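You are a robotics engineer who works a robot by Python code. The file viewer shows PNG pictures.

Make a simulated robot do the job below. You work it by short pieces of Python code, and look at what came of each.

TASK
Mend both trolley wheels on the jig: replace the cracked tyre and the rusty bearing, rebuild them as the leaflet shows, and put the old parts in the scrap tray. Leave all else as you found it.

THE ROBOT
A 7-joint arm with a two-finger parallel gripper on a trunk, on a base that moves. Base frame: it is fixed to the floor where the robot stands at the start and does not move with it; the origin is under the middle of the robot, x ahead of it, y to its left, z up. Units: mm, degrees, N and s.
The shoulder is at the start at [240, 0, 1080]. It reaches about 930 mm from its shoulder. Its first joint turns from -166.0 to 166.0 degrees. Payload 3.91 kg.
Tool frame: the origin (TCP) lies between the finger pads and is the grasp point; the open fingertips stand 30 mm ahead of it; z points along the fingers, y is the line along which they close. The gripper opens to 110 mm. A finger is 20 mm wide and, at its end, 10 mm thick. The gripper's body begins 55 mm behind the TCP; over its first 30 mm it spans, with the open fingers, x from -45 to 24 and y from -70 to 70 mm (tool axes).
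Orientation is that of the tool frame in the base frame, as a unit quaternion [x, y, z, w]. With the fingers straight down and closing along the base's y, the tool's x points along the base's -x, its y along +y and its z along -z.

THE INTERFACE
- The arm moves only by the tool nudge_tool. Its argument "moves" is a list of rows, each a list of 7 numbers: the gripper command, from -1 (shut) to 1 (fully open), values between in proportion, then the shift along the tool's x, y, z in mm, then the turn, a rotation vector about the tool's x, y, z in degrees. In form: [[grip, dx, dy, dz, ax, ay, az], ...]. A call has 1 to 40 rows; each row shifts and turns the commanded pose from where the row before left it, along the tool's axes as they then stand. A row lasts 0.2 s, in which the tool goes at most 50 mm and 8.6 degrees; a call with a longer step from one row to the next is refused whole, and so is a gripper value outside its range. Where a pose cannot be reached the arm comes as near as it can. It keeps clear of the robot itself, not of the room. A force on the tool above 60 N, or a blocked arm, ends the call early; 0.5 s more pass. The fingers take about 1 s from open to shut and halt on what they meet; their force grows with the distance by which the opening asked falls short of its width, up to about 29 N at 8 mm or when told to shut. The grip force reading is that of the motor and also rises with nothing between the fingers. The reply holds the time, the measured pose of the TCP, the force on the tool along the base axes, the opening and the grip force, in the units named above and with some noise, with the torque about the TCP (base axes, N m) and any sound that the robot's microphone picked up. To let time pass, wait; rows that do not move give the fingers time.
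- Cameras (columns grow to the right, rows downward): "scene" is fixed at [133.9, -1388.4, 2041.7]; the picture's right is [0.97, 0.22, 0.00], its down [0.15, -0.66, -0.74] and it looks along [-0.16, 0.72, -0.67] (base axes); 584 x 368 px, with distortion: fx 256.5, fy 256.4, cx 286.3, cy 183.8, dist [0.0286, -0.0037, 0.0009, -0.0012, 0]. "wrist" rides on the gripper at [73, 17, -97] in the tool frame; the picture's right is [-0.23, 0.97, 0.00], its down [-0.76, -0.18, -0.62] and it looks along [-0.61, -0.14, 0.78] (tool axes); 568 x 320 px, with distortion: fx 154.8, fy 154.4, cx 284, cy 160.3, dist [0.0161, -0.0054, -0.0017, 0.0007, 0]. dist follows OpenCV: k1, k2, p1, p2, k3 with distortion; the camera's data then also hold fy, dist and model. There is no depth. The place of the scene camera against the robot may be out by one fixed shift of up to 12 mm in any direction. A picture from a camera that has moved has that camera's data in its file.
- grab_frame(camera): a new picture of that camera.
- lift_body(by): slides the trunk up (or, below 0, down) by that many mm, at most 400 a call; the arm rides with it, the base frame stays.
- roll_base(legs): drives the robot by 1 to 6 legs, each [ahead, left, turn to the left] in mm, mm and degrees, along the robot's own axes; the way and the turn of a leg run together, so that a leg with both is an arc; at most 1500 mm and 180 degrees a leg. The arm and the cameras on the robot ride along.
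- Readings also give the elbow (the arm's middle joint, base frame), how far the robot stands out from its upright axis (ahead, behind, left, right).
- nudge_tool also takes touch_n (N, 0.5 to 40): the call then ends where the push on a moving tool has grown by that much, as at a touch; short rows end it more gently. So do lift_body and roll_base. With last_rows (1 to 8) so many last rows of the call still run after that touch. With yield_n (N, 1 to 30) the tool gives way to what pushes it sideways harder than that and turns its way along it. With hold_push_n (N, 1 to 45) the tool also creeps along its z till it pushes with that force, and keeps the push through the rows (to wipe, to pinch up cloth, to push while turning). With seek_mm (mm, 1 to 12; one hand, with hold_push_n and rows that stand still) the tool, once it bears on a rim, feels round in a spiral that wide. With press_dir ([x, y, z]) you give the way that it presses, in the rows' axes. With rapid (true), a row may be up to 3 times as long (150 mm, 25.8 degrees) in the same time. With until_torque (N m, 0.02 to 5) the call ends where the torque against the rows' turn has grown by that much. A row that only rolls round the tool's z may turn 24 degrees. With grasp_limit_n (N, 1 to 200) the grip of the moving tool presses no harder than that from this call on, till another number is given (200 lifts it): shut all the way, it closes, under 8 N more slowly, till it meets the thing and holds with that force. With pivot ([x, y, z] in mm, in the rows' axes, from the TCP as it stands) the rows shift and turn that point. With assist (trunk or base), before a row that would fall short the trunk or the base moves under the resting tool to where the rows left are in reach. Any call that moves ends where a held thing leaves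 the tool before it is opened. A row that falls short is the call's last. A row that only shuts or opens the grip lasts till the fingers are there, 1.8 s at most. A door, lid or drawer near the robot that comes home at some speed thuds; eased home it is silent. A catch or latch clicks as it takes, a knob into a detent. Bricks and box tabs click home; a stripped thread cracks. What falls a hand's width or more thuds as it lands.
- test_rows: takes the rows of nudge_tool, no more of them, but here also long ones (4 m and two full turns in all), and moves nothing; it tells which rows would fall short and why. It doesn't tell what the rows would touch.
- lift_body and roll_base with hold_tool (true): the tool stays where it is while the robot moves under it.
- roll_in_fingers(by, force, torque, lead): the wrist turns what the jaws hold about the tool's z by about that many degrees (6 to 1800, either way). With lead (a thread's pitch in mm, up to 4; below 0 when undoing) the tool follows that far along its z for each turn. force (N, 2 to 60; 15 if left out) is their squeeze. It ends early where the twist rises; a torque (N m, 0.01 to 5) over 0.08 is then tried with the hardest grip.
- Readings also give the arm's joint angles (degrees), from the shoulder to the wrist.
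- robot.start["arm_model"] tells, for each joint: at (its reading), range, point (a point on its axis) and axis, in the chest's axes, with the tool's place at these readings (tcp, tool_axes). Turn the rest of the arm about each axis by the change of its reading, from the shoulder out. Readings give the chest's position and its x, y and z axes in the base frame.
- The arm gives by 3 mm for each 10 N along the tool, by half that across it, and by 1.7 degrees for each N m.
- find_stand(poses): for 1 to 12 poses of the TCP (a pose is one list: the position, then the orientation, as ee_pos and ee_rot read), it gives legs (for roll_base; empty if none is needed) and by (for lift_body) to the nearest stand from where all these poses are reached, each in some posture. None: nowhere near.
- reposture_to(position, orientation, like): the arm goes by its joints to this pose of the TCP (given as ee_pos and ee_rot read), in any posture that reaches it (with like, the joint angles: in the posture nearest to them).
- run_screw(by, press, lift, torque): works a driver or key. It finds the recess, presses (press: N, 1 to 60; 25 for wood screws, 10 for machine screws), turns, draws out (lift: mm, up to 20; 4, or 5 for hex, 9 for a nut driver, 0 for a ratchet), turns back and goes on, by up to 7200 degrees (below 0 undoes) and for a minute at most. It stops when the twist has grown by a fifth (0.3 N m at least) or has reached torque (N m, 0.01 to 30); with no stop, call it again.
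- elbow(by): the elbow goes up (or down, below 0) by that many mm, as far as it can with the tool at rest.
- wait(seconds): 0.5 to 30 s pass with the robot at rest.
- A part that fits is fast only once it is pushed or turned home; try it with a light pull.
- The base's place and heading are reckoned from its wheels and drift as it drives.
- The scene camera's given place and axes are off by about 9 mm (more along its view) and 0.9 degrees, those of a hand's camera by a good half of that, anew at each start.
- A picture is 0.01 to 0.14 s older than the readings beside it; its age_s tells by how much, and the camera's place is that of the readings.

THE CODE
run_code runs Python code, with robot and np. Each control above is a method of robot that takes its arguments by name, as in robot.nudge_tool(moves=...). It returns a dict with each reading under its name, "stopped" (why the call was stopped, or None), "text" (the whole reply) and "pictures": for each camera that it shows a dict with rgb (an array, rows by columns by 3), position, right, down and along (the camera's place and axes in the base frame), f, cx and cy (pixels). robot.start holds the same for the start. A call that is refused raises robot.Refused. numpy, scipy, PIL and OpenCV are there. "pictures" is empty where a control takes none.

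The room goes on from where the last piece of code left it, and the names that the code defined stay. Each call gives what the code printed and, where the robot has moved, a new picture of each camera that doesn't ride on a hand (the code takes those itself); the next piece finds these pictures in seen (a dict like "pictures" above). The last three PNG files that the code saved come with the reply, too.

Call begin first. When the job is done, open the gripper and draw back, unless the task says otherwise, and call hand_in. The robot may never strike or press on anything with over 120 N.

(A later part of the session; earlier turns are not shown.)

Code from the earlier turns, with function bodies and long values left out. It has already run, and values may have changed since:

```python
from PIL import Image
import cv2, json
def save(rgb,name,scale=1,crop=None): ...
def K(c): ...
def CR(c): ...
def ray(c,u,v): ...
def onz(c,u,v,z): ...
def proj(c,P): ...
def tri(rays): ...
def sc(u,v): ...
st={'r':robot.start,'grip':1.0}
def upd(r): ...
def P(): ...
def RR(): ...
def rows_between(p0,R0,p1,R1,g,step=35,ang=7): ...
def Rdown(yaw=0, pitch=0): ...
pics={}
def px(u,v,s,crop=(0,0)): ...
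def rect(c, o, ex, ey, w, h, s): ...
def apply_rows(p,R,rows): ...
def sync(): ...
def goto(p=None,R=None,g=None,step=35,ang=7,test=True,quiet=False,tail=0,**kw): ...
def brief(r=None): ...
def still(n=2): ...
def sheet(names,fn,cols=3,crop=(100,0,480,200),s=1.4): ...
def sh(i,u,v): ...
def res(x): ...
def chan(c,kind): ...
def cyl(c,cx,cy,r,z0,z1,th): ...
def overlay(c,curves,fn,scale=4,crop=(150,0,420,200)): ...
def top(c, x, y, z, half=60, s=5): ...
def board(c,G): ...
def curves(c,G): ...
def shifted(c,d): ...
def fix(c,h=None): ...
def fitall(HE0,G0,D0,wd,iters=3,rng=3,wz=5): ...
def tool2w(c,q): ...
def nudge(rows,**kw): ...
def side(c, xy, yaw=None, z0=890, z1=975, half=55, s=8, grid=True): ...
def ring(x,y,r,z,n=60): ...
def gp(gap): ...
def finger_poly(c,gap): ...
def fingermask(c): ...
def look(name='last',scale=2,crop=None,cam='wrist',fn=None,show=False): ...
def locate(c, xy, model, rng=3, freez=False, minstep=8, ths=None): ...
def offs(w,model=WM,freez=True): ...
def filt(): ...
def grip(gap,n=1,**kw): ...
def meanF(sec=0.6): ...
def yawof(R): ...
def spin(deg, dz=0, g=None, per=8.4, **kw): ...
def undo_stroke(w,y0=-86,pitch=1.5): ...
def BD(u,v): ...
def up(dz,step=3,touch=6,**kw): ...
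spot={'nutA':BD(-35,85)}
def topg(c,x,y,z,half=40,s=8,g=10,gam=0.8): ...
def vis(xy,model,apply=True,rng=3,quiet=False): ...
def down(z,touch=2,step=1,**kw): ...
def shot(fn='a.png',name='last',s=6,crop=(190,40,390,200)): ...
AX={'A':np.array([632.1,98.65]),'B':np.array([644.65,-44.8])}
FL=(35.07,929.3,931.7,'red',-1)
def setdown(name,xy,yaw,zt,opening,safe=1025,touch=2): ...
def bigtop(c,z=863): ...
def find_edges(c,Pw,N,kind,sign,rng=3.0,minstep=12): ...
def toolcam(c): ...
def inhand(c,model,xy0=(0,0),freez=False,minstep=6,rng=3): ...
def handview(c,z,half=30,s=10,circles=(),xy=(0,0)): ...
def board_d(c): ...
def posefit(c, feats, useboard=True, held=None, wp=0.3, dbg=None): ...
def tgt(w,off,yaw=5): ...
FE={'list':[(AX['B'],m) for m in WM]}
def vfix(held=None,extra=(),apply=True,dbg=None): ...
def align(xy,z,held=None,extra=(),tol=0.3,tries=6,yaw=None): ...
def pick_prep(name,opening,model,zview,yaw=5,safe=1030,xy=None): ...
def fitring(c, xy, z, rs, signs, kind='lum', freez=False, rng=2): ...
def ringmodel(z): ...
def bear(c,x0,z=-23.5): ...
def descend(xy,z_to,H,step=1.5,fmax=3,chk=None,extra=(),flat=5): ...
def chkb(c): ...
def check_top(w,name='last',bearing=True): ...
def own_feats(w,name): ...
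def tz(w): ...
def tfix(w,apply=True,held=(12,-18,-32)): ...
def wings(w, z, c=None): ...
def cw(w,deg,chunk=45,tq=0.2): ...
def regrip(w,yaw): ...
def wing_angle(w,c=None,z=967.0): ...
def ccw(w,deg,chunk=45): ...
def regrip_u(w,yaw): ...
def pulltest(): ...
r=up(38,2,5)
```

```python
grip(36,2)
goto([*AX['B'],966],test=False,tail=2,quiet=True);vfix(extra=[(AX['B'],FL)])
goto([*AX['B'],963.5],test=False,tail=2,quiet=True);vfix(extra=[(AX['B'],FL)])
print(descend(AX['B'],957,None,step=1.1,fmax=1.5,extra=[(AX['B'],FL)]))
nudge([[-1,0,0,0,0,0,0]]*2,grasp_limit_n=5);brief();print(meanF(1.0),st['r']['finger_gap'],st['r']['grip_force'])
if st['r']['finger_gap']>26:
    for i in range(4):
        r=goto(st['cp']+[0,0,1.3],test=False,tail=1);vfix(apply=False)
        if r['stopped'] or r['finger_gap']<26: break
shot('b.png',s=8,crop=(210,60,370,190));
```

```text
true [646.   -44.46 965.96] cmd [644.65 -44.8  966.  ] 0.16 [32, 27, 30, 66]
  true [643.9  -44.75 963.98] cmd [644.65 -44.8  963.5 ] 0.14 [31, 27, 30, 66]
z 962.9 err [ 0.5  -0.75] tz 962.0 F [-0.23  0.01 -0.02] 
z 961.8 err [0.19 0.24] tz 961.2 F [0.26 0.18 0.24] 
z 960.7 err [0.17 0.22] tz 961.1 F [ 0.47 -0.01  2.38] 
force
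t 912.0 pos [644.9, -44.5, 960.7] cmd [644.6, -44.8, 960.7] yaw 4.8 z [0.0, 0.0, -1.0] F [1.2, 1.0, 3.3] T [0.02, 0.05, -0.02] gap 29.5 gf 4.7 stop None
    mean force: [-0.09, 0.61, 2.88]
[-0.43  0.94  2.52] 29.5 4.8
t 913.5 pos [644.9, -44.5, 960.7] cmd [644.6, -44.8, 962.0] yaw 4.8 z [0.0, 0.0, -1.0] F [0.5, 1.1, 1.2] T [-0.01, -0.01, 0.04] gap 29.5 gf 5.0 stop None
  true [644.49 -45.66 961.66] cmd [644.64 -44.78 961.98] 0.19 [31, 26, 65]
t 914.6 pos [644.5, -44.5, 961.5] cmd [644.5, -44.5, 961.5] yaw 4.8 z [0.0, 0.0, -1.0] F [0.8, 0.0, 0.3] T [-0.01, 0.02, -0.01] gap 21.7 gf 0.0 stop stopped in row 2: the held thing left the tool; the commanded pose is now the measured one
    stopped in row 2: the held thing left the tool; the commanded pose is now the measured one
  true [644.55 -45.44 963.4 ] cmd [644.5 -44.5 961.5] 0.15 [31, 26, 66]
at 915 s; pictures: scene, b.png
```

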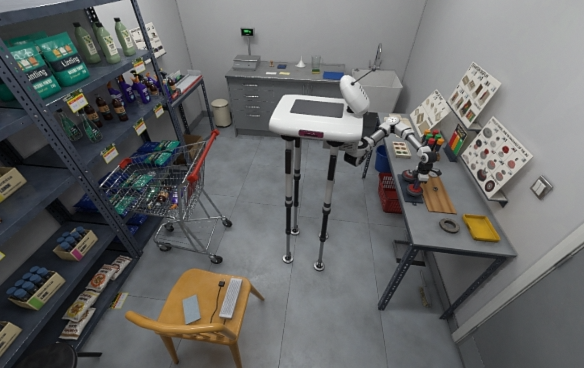

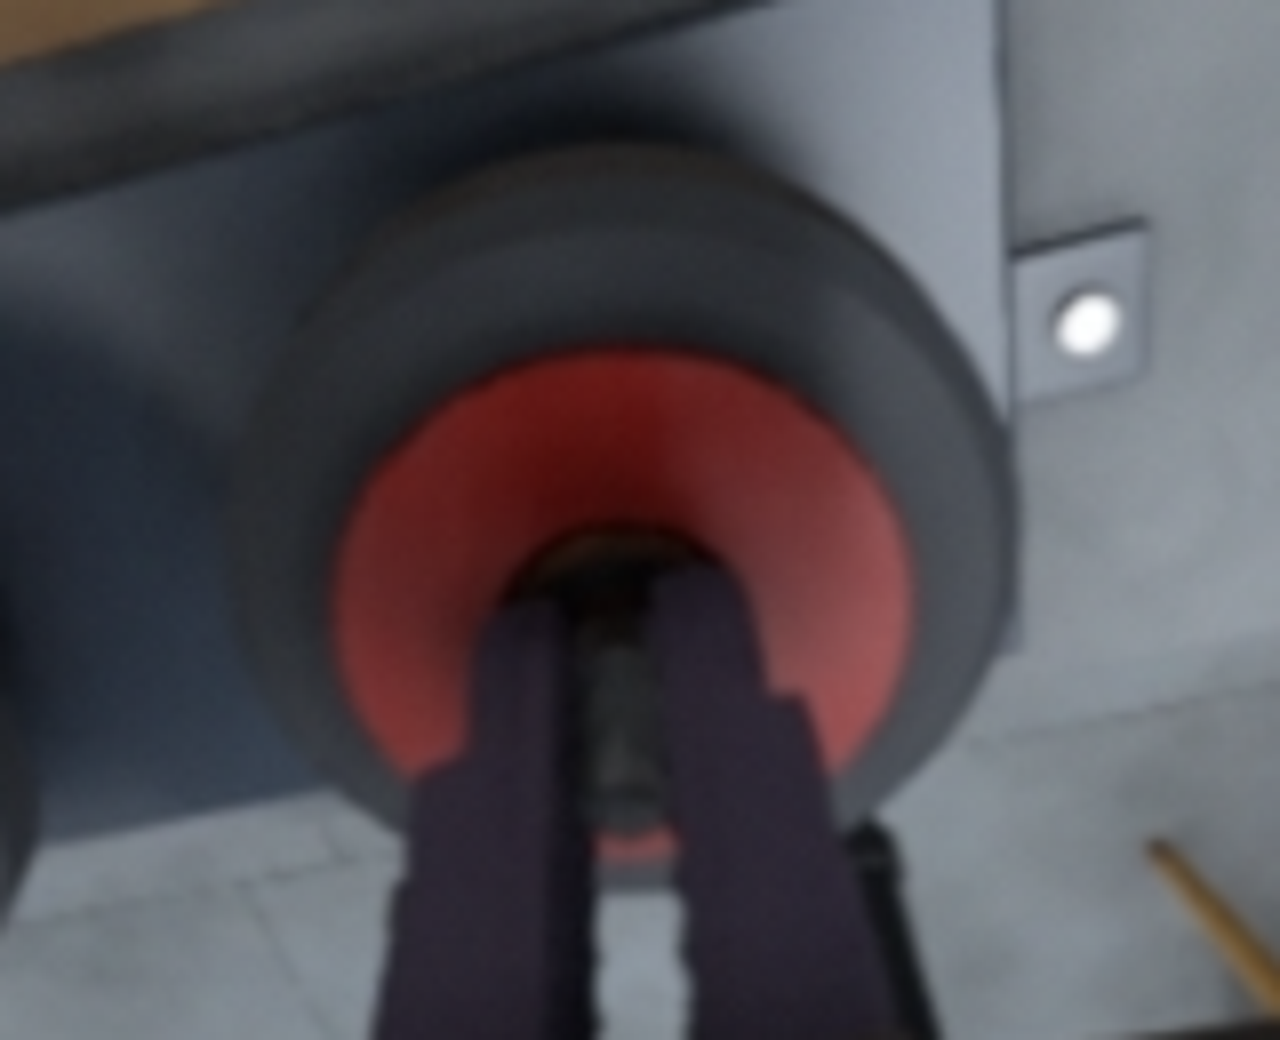

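```python
nudge([[gp(80),0,0,0,0,0,0]]*2,grasp_limit_n=200);brief()
goto([*AX['B'],968],test=False,tail=2,quiet=True);vfix(extra=[(AX['B'],FL)])
goto([*AX['B'],961],test=False,step=4,tail=2,quiet=True);vfix(extra=[(AX['B'],FL)])
print(descend(AX['B'],954,None,step=1.2,fmax=1.2,extra=[(AX['B'],FL)]))
goto(st['cp']+[0,0,1.1],test=False,quiet=True,tail=1);print(meanF())
grip(0,2);brief();look('hubB_ref')
assert 67.5<st['r']['finger_gap']<70.5
r=up(6,1,6);print(meanF());shot('a.png')
```

```text
t 916.7 pos [644.5, -44.4, 961.6] cmd [644.5, -44.5, 961.5] yaw 4.8 z [0.0, 0.0, -1.0] F [0.4, 0.0, 0.1] T [-0.04, -0.03, -0.01] gap 80.2 gf 0.1 stop None
    mean force: [-0.04, 0.01, -0.08]
  true [644.58 -44.91 970.03] cmd [644.12 -45.19 968.83] 0.15 [33, 27, 48, 67]
  true [643.65 -45.46 960.03] cmd [644.63 -44.8  960.98] 0.18 [31, 25, 47, 65]
z 958.8 err [ 0.59 -0.34] tz 959.1 F [-0.17  0.03 -0.62] 
z 957.6 err [ 0.59 -0.27] tz 958.3 F [ 0.41  0.04 -0.2 ] 
z 956.4 err [ 0.59 -0.3 ] tz 957.2 F [ 0.23 -0.16  0.29] 
z 955.2 err [0.29 0.7 ] tz 956.7 F [-0.06 -0.12  1.42] 
force
[ 0.01 -0.19 -0.22]
t 925.3 pos [645.0, -44.0, 956.6] cmd [644.6, -44.8, 956.3] yaw 4.8 z [0.0, 0.0, -1.0] F [-0.3, 0.3, -0.4] T [0.04, -0.04, -0.02] gap 68.9 gf 28.6 stop None
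    mean force: [-0.11, -0.04, -0.05]
t 926.8 pos [644.0, -44.6, 962.6] cmd [644.6, -44.8, 962.3] yaw 4.8 z [0.0, 0.0, -1.0] F [-0.7, 0.6, -0.9] T [0.02, 0.0, 0.01] gap 68.9 gf 29.3 stop None
[ 0.07 -0.11 -0.84]
at 927 s; pictures: scene, a.png
```

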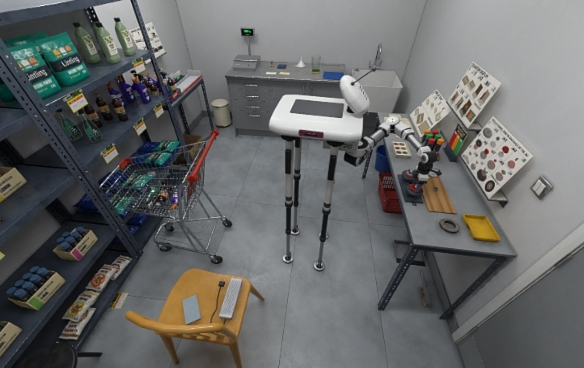

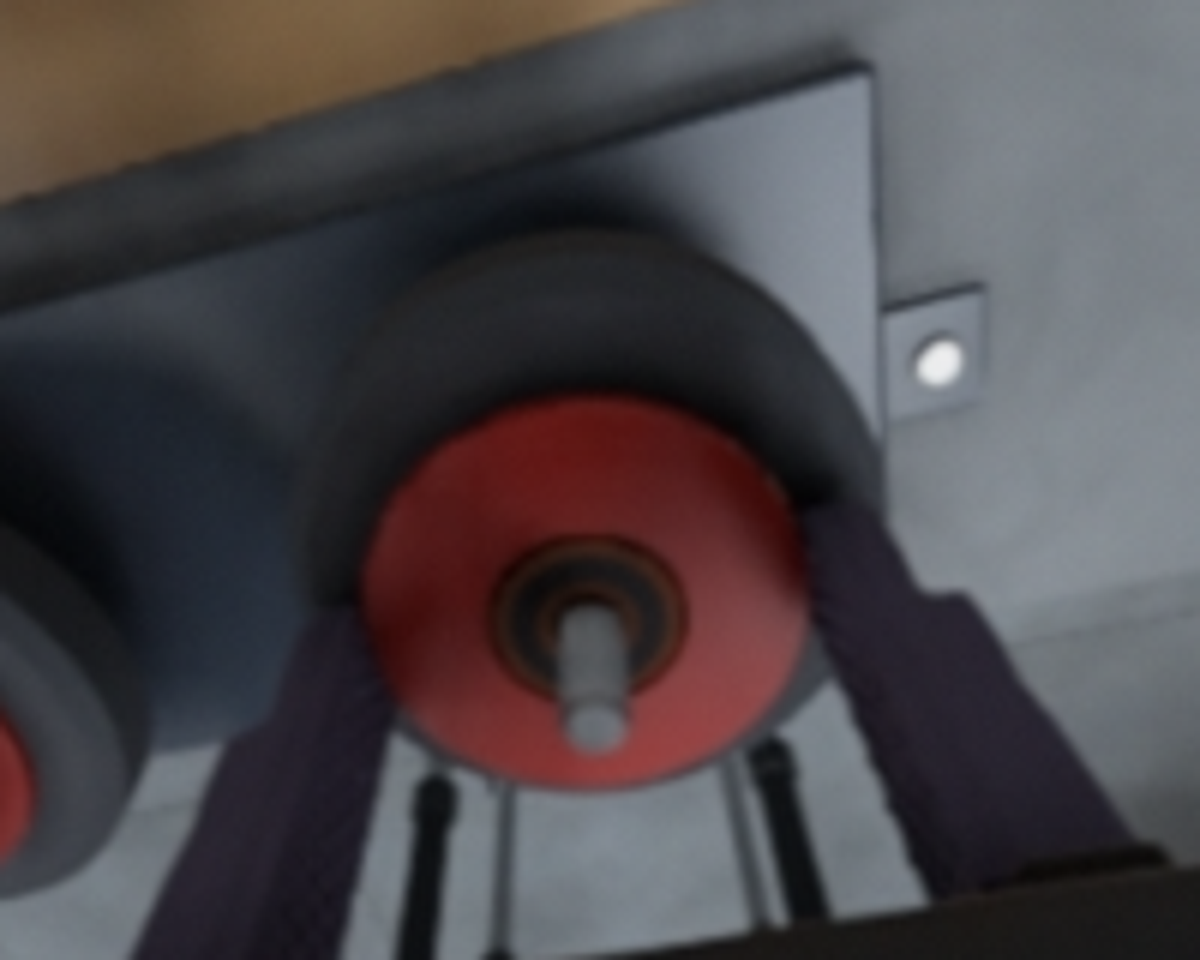

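```python
r=up(58,2,6);assert not r['stopped']
look('hubB_held')
c=setdown('hubB',BD(42,82),5,909,82,safe=1035)
save(c['rgb'],'a.png',4,(130,0,450,200))
goto([*AX['B'],1020],Rdown(5),g=gp(26),quiet=True)
goto([*AX['B'],1000],step=15,tail=2,quiet=True);vfix()
goto([*AX['B'],975],step=10,tail=2,quiet=True);vfix()
goto([*AX['B'],962],step=5,tail=2,quiet=True);t=vfix()
c=shot('b.png','B_open',s=8,crop=(210,60,370,190))
c2=shifted(c,t-c['TP']);c2['TP']=t
ims=[]
for z,r_ in ((915.5,28.3),(922.5,8),(927,29.1)):
    a=topg(c2,*AX['B'],z,35,8,5);cv2.circle(a,(280,280),int(r_*8),(255,255,0),1);ims.append(a)
Image.fromarray(np.hstack(ims)).save('c.png')
```

```text
t 933.5 pos [644.0, -44.7, 1020.6] cmd [644.6, -44.8, 1020.3] yaw 4.8 z [0.0, 0.0, -1.0] F [-0.3, -0.7, -1.3] T [-0.01, 0.01, -0.01] gap 68.9 gf 29.3 stop None
t 940.4 pos [820.8, 125.3, 910.9] cmd [821.7, 125.4, 910.9] yaw 4.8 z [0.0, 0.0, -1.0] F [-0.2, -0.5, 0.7] T [0.01, 0.0, -0.04] gap 68.9 gf 28.8 stop stopped in row 9: the force on the tool changed by as much as was asked; the commanded pose now lies on the row's line, as far along as the tool got
    stopped in row 9: the force on the tool changed by as much as was asked; the commanded pose now lies on the row's line, as far along as the tool got
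  true [645.5  -45.21 999.56] cmd [644.69 -44.93 999.83] 0.13 [33, 29, 75]
  true [644.27 -44.3  975.09] cmd [644.64 -44.79 974.98] 0.09 [32, 27, 68]
  true [644.07 -45.6  963.44] cmd [644.65 -44.81 962.01] 0.13 [31, 27, 66]
at 949 s; pictures: scene, a.png, b.png, c.png
```

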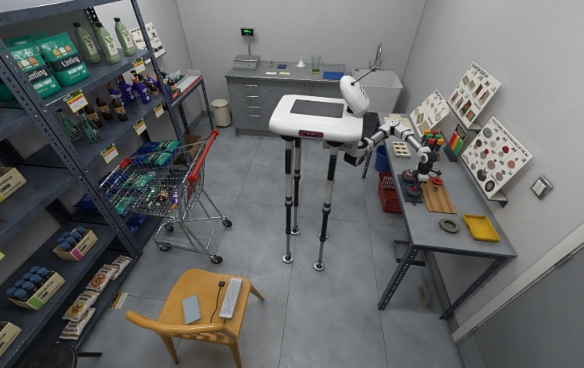

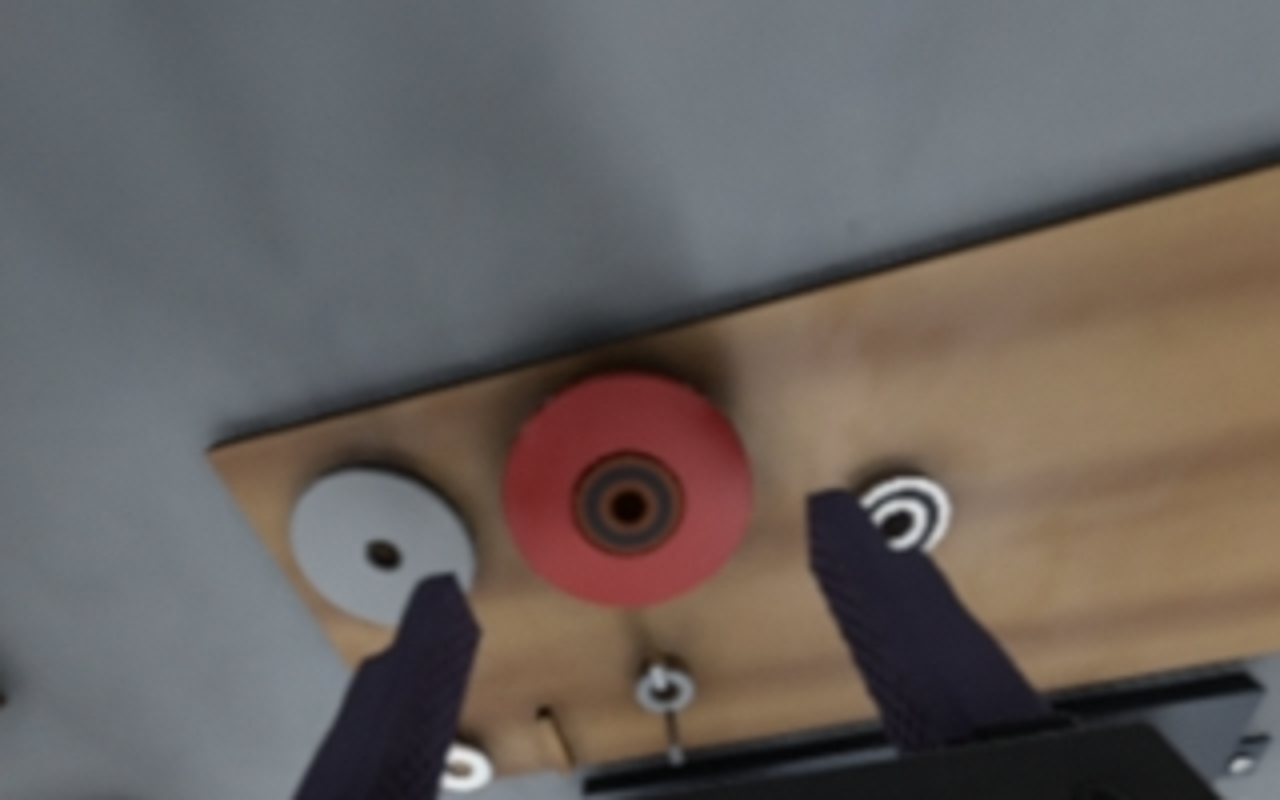

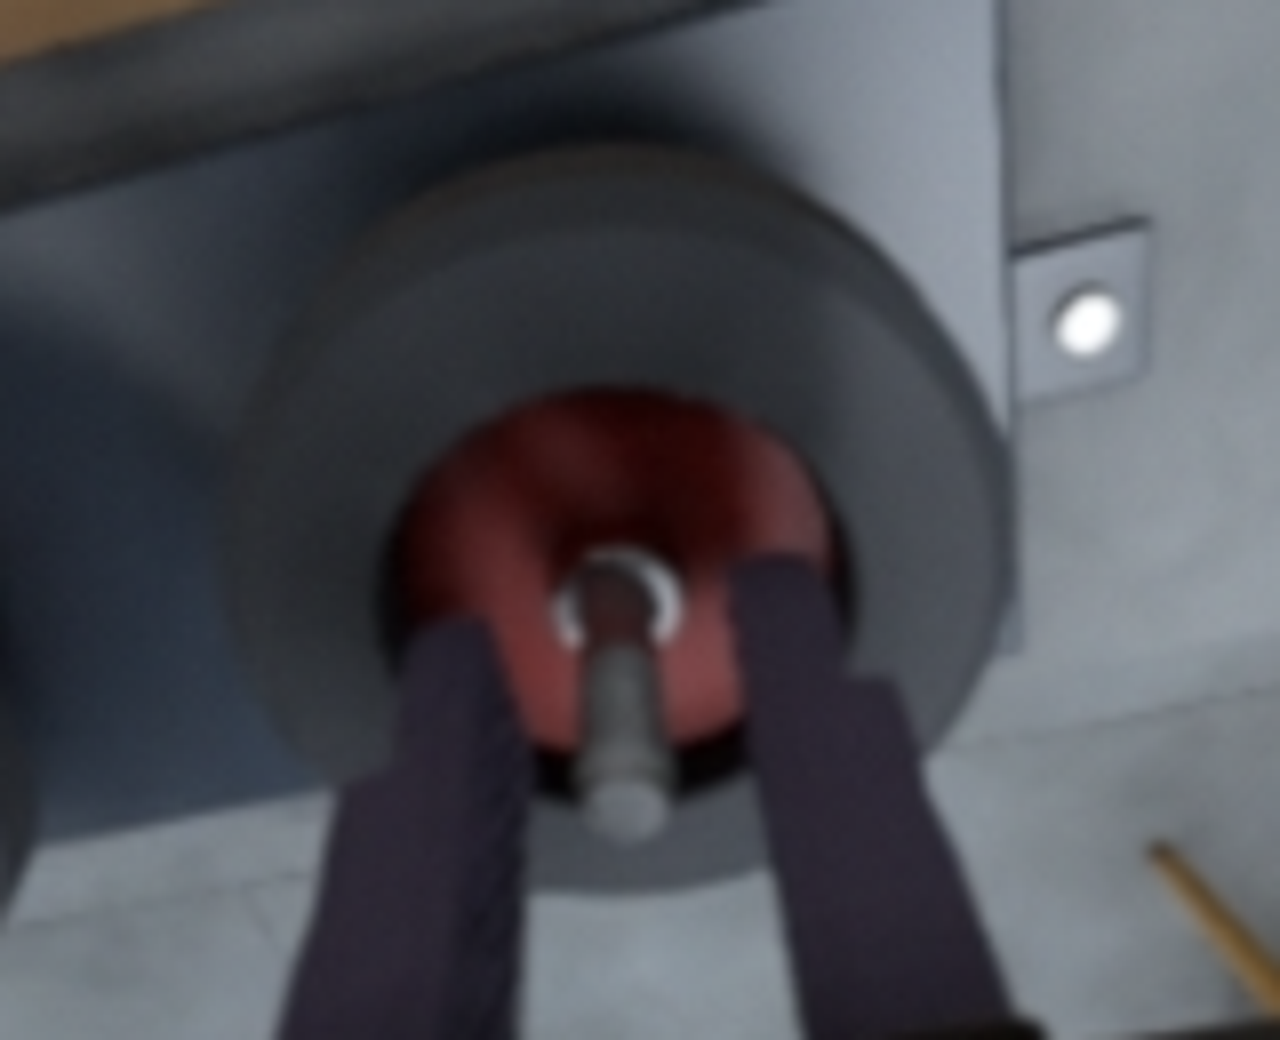

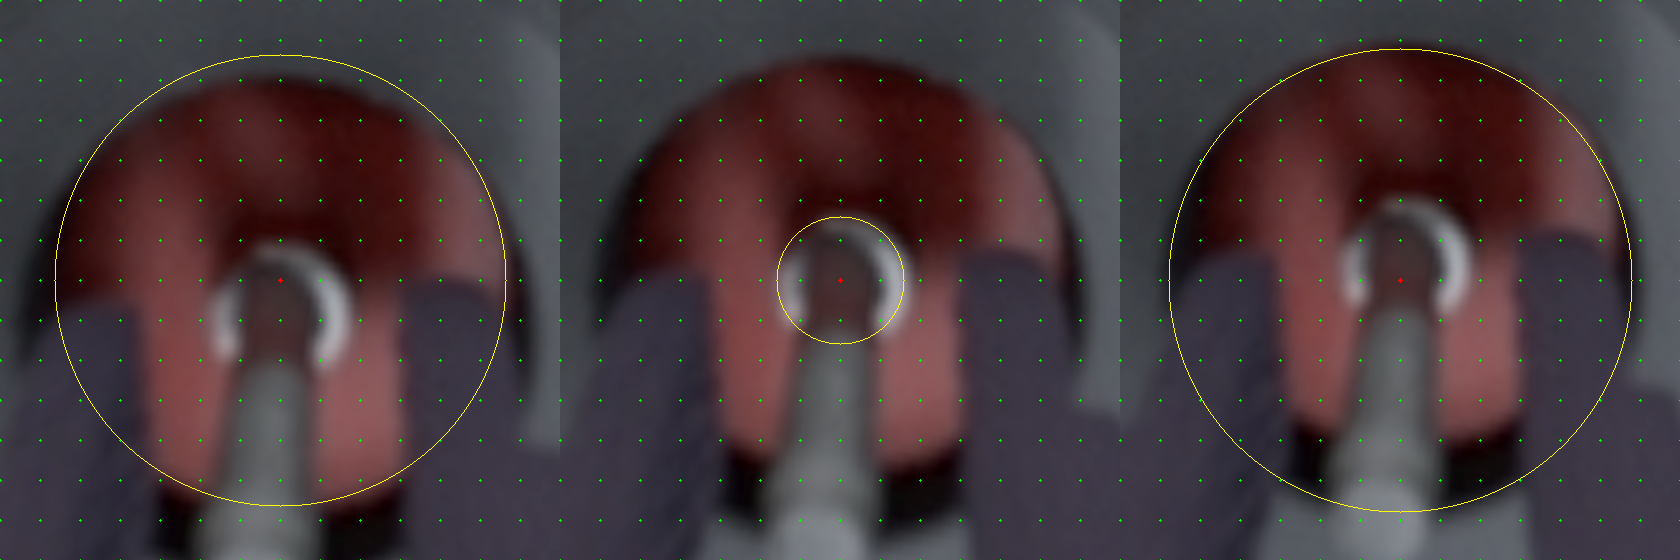

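```python
print(descend(AX['B'],950,None,step=3,fmax=1.5,flat=3))
print(descend(AX['B'],946.6,None,step=1.2,fmax=1.2,flat=3))
grip(0,2);brief();c=shot('a.png','spacer_ref',s=8,crop=(210,60,370,190));print(posefit(c,FE['list']))
assert 13.5<st['r']['finger_gap']<17
r=up(12,1,6);print(meanF())
shot('b.png',s=8,crop=(210,60,370,190));
```

```text
z 960.4 err [0.17 0.84] tz 959.0 F [ 0.16  0.31 -0.35] 
z 957.4 err [0.08 0.48] tz 956.7 F [0.06 0.27 0.2 ] 
z 954.4 err [-0.84  0.01] tz 953.9 F [-0.44  0.26  0.19] 
z 951.4 err [0.21 0.33] tz 950.8 F [-0.36  0.37 -0.24] 
z 950.0 err [ 0.48 -1.08] tz 949.3 F [-0.04 -0.07  0.05] 
done
z 948.8 err [ 0.47 -1.19] tz 948.3 F [-0.01  0.26  0.19] 
z 947.6 err [0.15 0.31] tz 947.1 F [-0.15 -0.16 -0.43] 
z 946.6 err [-0.87  0.23] tz 945.7 F [0.19 0.03 0.07] 
done
t 958.1 pos [643.6, -44.7, 945.0] cmd [644.2, -44.7, 946.6] yaw 4.8 z [0.004, 0.0, -1.0] F [0.4, 0.0, -0.5] T [0.0, 0.0, 0.0] gap 14.8 gf 29.0 stop None
    mean force: [0.24, -0.62, 0.16]
(array([643.82, -44.65, 945.58]), 0.13866285923194324, [31, 25, 62])
t 960.8 pos [643.3, -44.3, 955.1] cmd [644.2, -44.7, 958.6] yaw 4.8 z [0.0, -0.002, -1.0] F [-2.4, -2.3, -0.8] T [-0.07, 0.01, 0.0] gap 14.8 gf 28.8 stop None
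[-2.69 -3.32 -1.78]
at 961 s; pictures: scene, a.png, b.png
```

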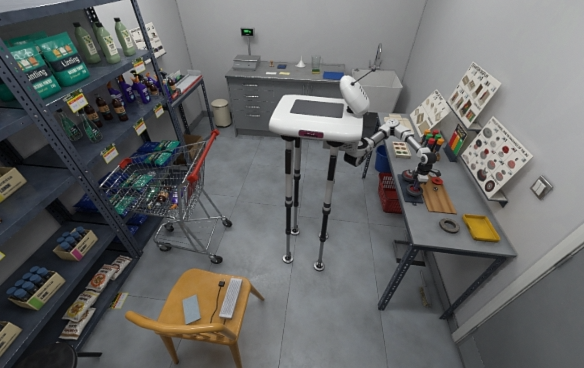

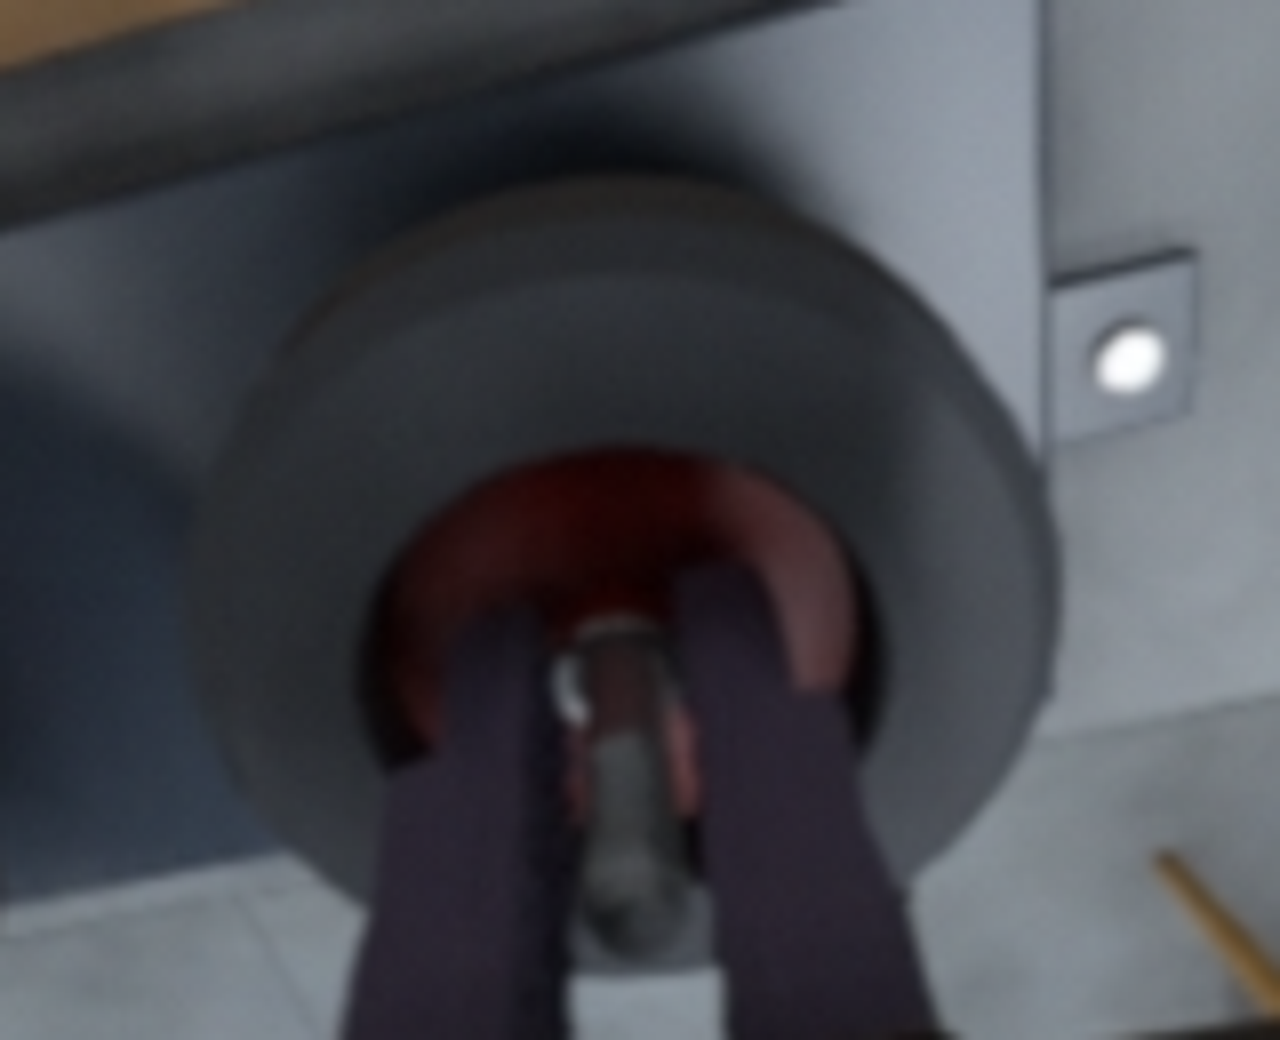

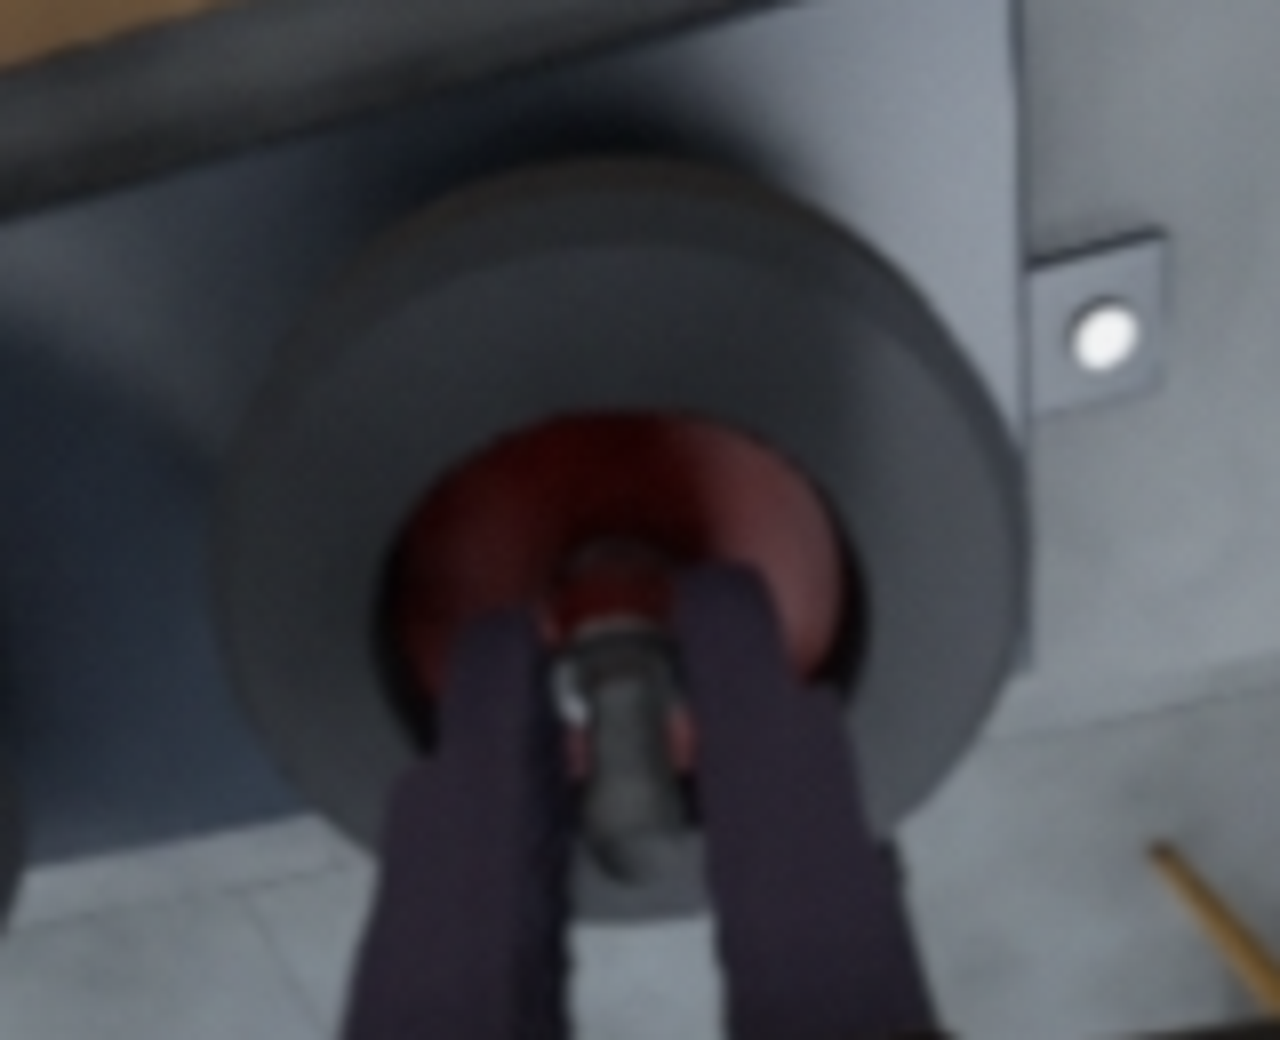

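```python
def lift_soft(z_to,step=4):
    F=meanF(0.5)
    while st['cp'][2]<z_to-0.2:
        d=np.clip(F[:2]*0.12,-0.8,0.8) if np.linalg.norm(F[:2])>1 else np.zeros(2)
        r=goto([*(st['cp'][:2]+d),min(z_to,st['cp'][2]+step)],test=False,quiet=True,tail=1);F=meanF(0.5)
        print(round(st['cp'][2],1),F,r['finger_gap'],end=' | ')
        if r['stopped'] or F[2]<-7: print('STOP',r['stopped']);return False
    print();return True
assert lift_soft(1012)
c=shot('a.png','spacer_held',s=8,crop=(210,60,370,190))
c=setdown('spacer',BD(-10,-90),5,905.5,30,safe=1030,touch=1.5)
save(c['rgb'],'b.png',6,(190,40,390,200))
```

```text
962.6 [-0.65 -1.11 -0.08] 14.8 | 966.5 [-0.52 -0.01 -0.15] 14.8 | 970.5 [-0.14 -0.23 -0.15] 14.8 | 974.4 [ 0.07 -0.1   0.16] 14.8 | 978.4 [-0.46 -0.32  0.05] 14.8 | 982.3 [-0.13  0.15  0.15] 14.8 | 986.2 [-0.12  0.02 -0.4 ] 14.8 | 990.1 [-2.15 -0.52 -0.9 ] 14.8 | 994.1 [-0.4  -0.51  0.29] 14.8 | 998.0 [-0.13 -0.06  0.02] 14.8 | 1002.0 [-0.03 -0.26  0.04] 14.8 | 1005.9 [-0.24 -0.11  0.2 ] 14.8 | 1009.8 [-0.05  0.03  0.01] 14.8 | 1012.0 [-0.09 -0.23 -0.36] 14.8 | 
t 981.6 pos [783.2, -50.4, 906.2] cmd [785.1, -50.6, 906.2] yaw 4.9 z [0.0, 0.0, -1.0] F [0.0, -0.1, 0.5] T [0.0, -0.02, 0.03] gap 14.8 gf 28.6 stop stopped in row 7: the force on the tool changed by as much as was asked; the commanded pose now lies on the row's line, as far along as the tool got
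    stopped in row 7: the force on the tool changed by as much as was asked; the commanded pose now lies on the row's line, as far along as the tool got
at 985 s; pictures: scene, a.png, b.png
```

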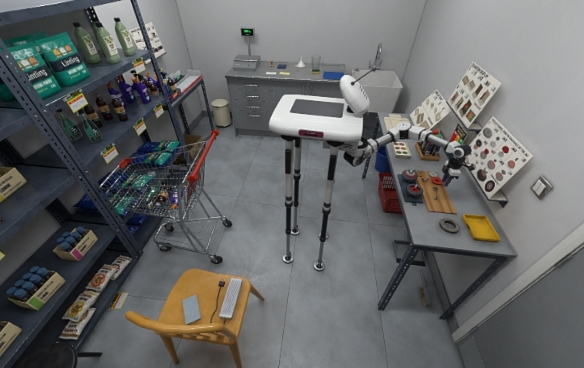

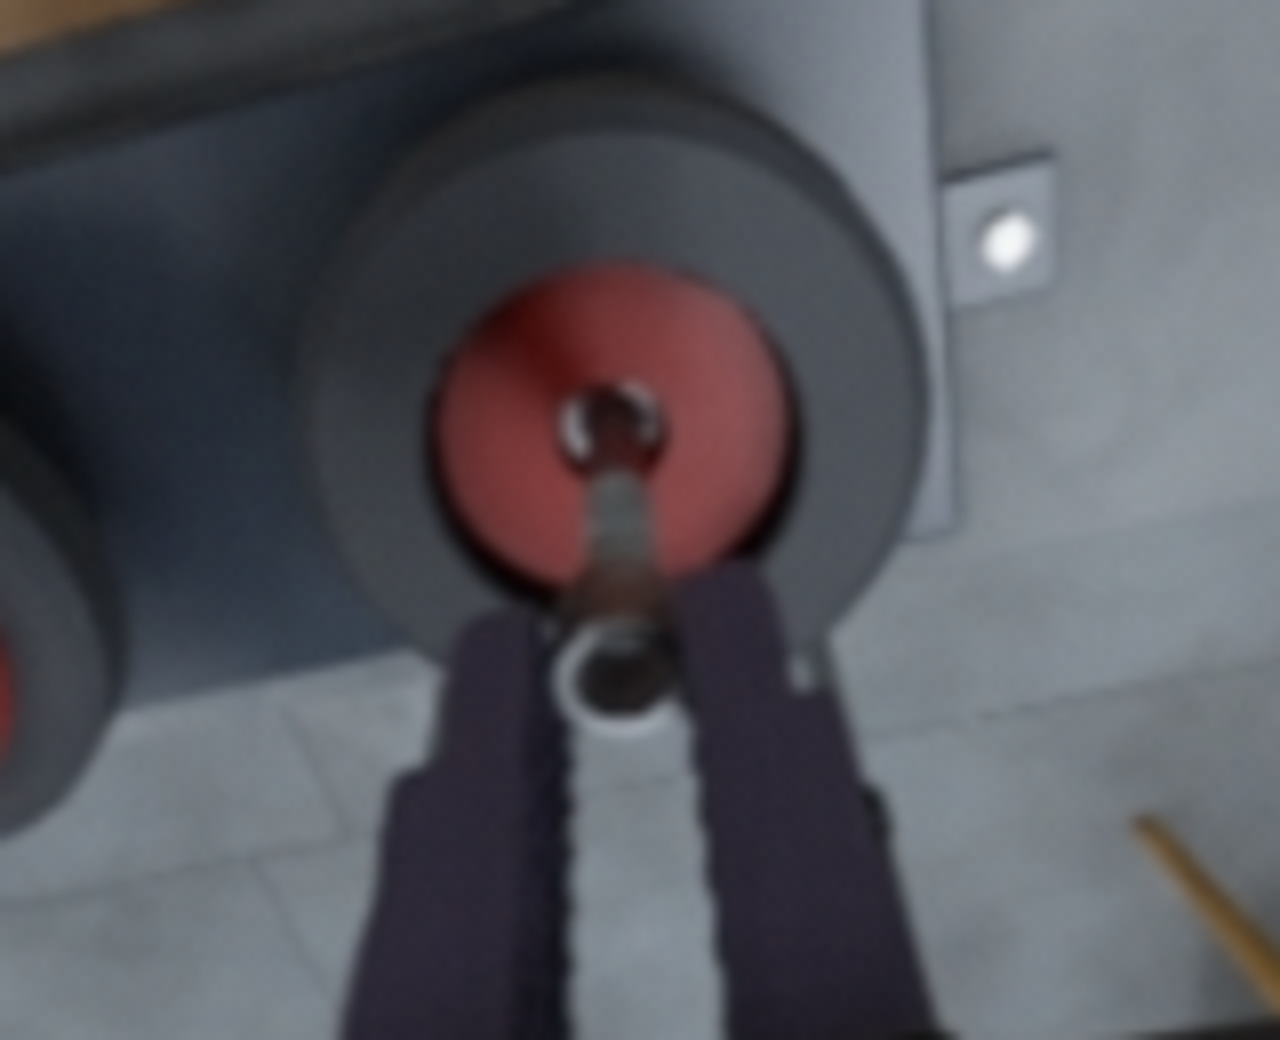

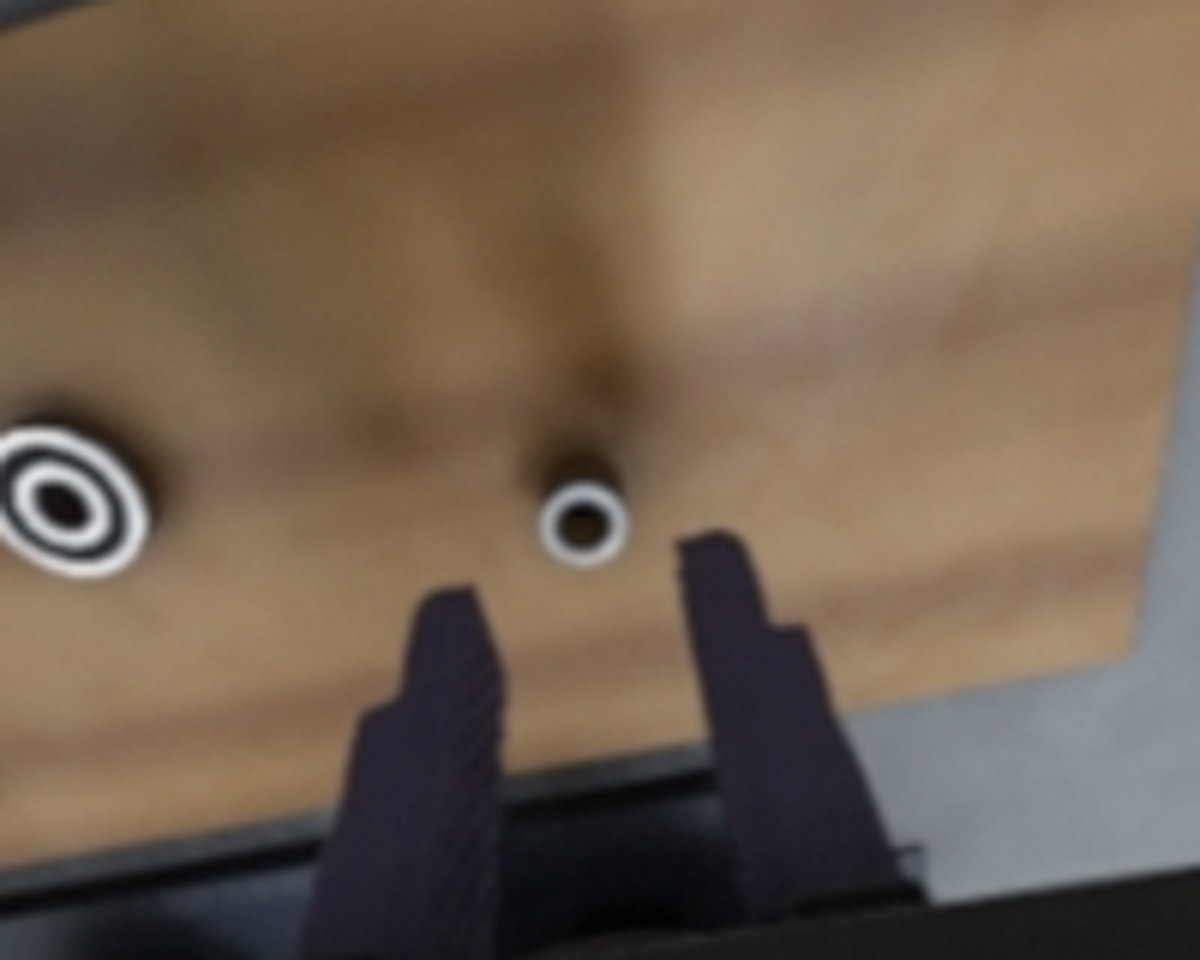

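```python
NB=[]
for n in ('nb1','nb2','spacer_free','spacer_rest','hubB_rest','nutB_rest'):
    c=fix(pics[n]);t,e,k=posefit(c,[]);c2=shifted(c,t-c['TP']);c2['TP']=t
    x=locate(c2,np.array([799.5,47.8]),ringmodel(877.3),freez=True,rng=2);x2=locate(c2,np.array([799.5,47.8]),ringmodel(877.3),rng=2);print(n,t-c['TP'],k,x,x2[0]);NB.append(x2[0][:2])
NB=np.mean(NB,0);print(NB)
NBF=[(NB,m) for m in ringmodel(877.3)]
for n in ('spacer_free','spacer_rest'):
    c=fix(pics[n]);t,e,k=posefit(c,NBF);c2=shifted(c,t-c['TP']);c2['TP']=t
    for z in (883,884):print(n,t,z,fitring(c2,spot['spacer'],z,np.array([5.5,8.]),[1,-1]))
p,c=pick_prep('hubB',82,[(35.07,880.8,883.2,'wood',0)],925)
goto([*p,908.6],step=5,tail=1,quiet=True)
grip(0,2);brief()
goto([*p,945],step=8,tail=2,quiet=True)
c=look('hubB_held2')
print(inhand(c,[(35.07,-27.5,-25.1,'wood',0)],freez=True),inhand(c,[(35.07,-27.5,-25.1,'red',-1)],freez=True))
print(fitring(toolcam(c),[0,0],-23.5,np.array([8.35,12.06]),[-1,1],'red'))
Image.fromarray(handview(c,-24.5,40,10,[15.5,35])).save('a.png')
```

```text
nb1 [-0.7  -0.8  -0.16] [103] (array([800.62,  46.69,  -0.61]), 0.06617592709480238, 96) [800.3   46.72  -0.  ]
nb2 [-0.4  -0.03  0.26] [35] (array([800.21,  48.74,  -1.06]), 0.09264545235249169, 96) [800.15  48.22  -0.  ]
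spacer_free [-0.36  0.69  0.36] [99] (array([799.66,  48.16,  -0.58]), 0.20788646080586806, 96) [799.93  47.69  -0.  ]
spacer_rest [ 0.48 -0.81 -0.67] [110] (array([799.11,  49.04,  -2.15]), 0.20287322000911434, 96) [799.89  47.64  -0.  ]
hubB_rest [-0.49 -0.27 -0.71] [106] (array([789.1 ,  37.91, -19.95]), 0.07812526291116066, 26) [800.    47.34  -0.  ]
nutB_rest [ 0.26 -0.   -0.49] [74] (array([800.17,  47.07,   0.4 ]), 0.11916152862854248, 96) [800.1  46.9   0. ]
[800.06  47.42]
spacer_free [783.95 -49.69 906.33] 883 (array([783.8 , -49.59,   5.27,   7.96]), 0.07, 98)
spacer_free [783.95 -49.69 906.33] 884 (array([784.44, -49.66,   5.22,   7.9 ]), 0.07, 98)
spacer_rest [784.07 -49.38 941.93] 883 (array([784.  , -49.52,   5.01,   8.11]), 0.05, 98)
spacer_rest [784.07 -49.38 941.93] 884 (array([784.5 , -49.57,   4.98,   8.05]), 0.05, 98)
 part [821.3  125.86  -0.  ] 0.28 47 tool [822.67 126.21 924.61] cmd [821.84 125.53 924.93]
t 990.7 pos [820.5, 125.4, 907.0] cmd [820.5, 125.2, 908.3] yaw 5.3 z [-0.002, -0.0, -1.0] F [0.3, 0.1, 0.5] T [0.04, -0.01, -0.03] gap 69.1 gf 29.4 stop None
    mean force: [0.02, 0.36, 0.16]
(array([ 0.19,  0.6 , -0.44]), 0.22224770877120273, 33) (array([ 0.36,  0.37, -0.29]), 0.17267811110514897, 36)
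(array([ 0.63, -0.04,  8.31, 12.5 ]), 0.16, 98)
at 992 s; pictures: scene, a.png
```

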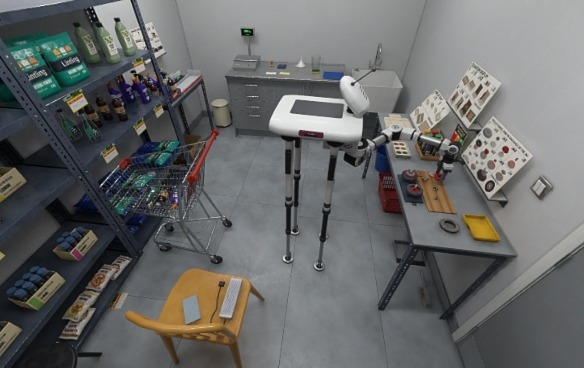

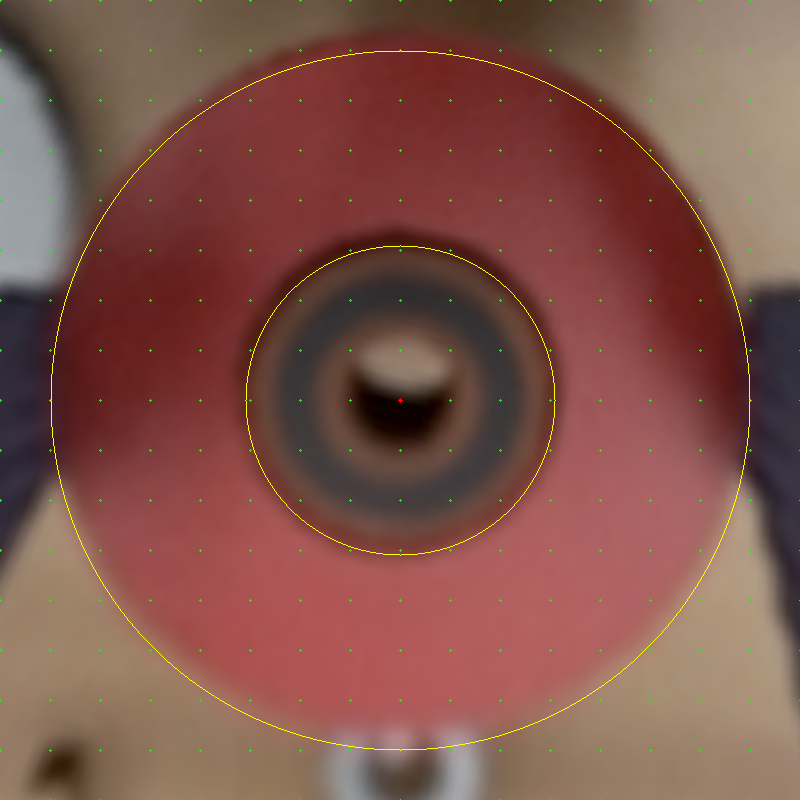

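```python
AX['S']=np.array([784.4,-49.6]);FE_B=FE['list'];FE['list']=[(np.array([799.95,47.6]),m) for m in ringmodel(877.3)]
xy=tgt('S',[0.55,0.2]);H=(35,-24,-28,-40)
goto([*p,965],step=10,quiet=True)
goto([*xy,965],Rdown(5),step=20,quiet=True)
align(xy,931,H,yaw=5,tries=1)
def chkr(c):
    x,e,n=inhand(c,[(8.3,-23.5,-23.5,'red',-1),(12.5,-23.5,-23.5,'red',1)],chkr.x,freez=False,rng=2.5);chkr.x=x[:2];return True,'ring %s %d'%(x[:2],n)
chkr.x=np.array([0.6,0])
print(descend(xy,905,H,fmax=1.5,flat=3,chk=chkr))
shot('a.png',s=8,crop=(210,60,370,190));
```

```text
true [784.4  -49.07 934.17] cmd [783.87 -49.73 934.96] 0.18 [48, 48, 99]
  true [783.82 -50.45 931.83] cmd [783.87 -49.86 931.01] 0.19 [48, 48, 99]
z 930.3 err [-0.23  0.43] tz 930.3 F [ 0.22  0.17 -0.86] ring [ 0.64 -0.06] 95
z 928.8 err [ 0.16 -0.59] tz 929.0 F [-0.34 -0.26 -0.64] ring [ 0.67 -0.01] 96
z 927.3 err [ 0.1  -0.58] tz 926.6 F [-0.16  0.06 -0.7 ] ring [ 0.71 -0.02] 96
z 925.8 err [-0.02  0.24] tz 925.3 F [-0.03 -0.05 -0.63] ring [ 0.65 -0.03] 96
z 924.3 err [-0.11  0.42] tz 923.1 F [ 0.29 -0.26 -0.45] ring [ 0.64 -0.06] 96
z 922.8 err [-1.01  0.16] tz 921.8 F [ 0.13  0.32 -0.81] ring [ 0.63 -0.09] 96
z 921.3 err [-0.94  0.08] tz 920.5 F [-0.34  0.11 -0.71] ring [ 0.63 -0.05] 96
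z 919.8 err [-0.07  0.42] tz 919.3 F [ 0.2  -0.05 -1.05] ring [ 0.69 -0.02] 95
z 918.3 err [0.95 0.47] tz 917.9 F [ 0.03  0.16 -0.65] ring [ 0.61 -0.04] 96
z 916.8 err [-0.5   0.09] tz 916.2 F [ 0.13 -0.23 -0.72] ring [ 0.69 -0.01] 96
z 915.3 err [-0.18 -0.83] tz 914.6 F [-0.46  0.33 -0.28] ring [-0.45  0.74] 96
z 913.8 err [-0.33 -0.02] tz 912.4 F [ 0.02  0.05 -0.25] ring [-1.62 -0.01] 96
z 912.3 err [ 0.84 -0.69] tz 911.1 F [ 0.25  0.27 -0.82] ring [-2.91  0.77] 96
z 910.8 err [0.63 0.13] tz 910.0 F [ 0.01 -0.29 -0.63] ring [-3.19  0.31] 96
z 909.3 err [-0.38 -0.16] tz 908.8 F [ 0.18 -0.33 -0.78] ring [-3.11  0.8 ] 96
z 907.8 err [0.23 0.06] tz 907.9 F [ 0.61 -0.04  1.08] ring [-4.24  0.75] 95
z 906.3 err [-0.11  0.63] tz 908.0 F [ 0.89 -1.48  4.69] ring [-4.13  0.45] 96
force
at 1015 s; pictures: scene, a.png
```

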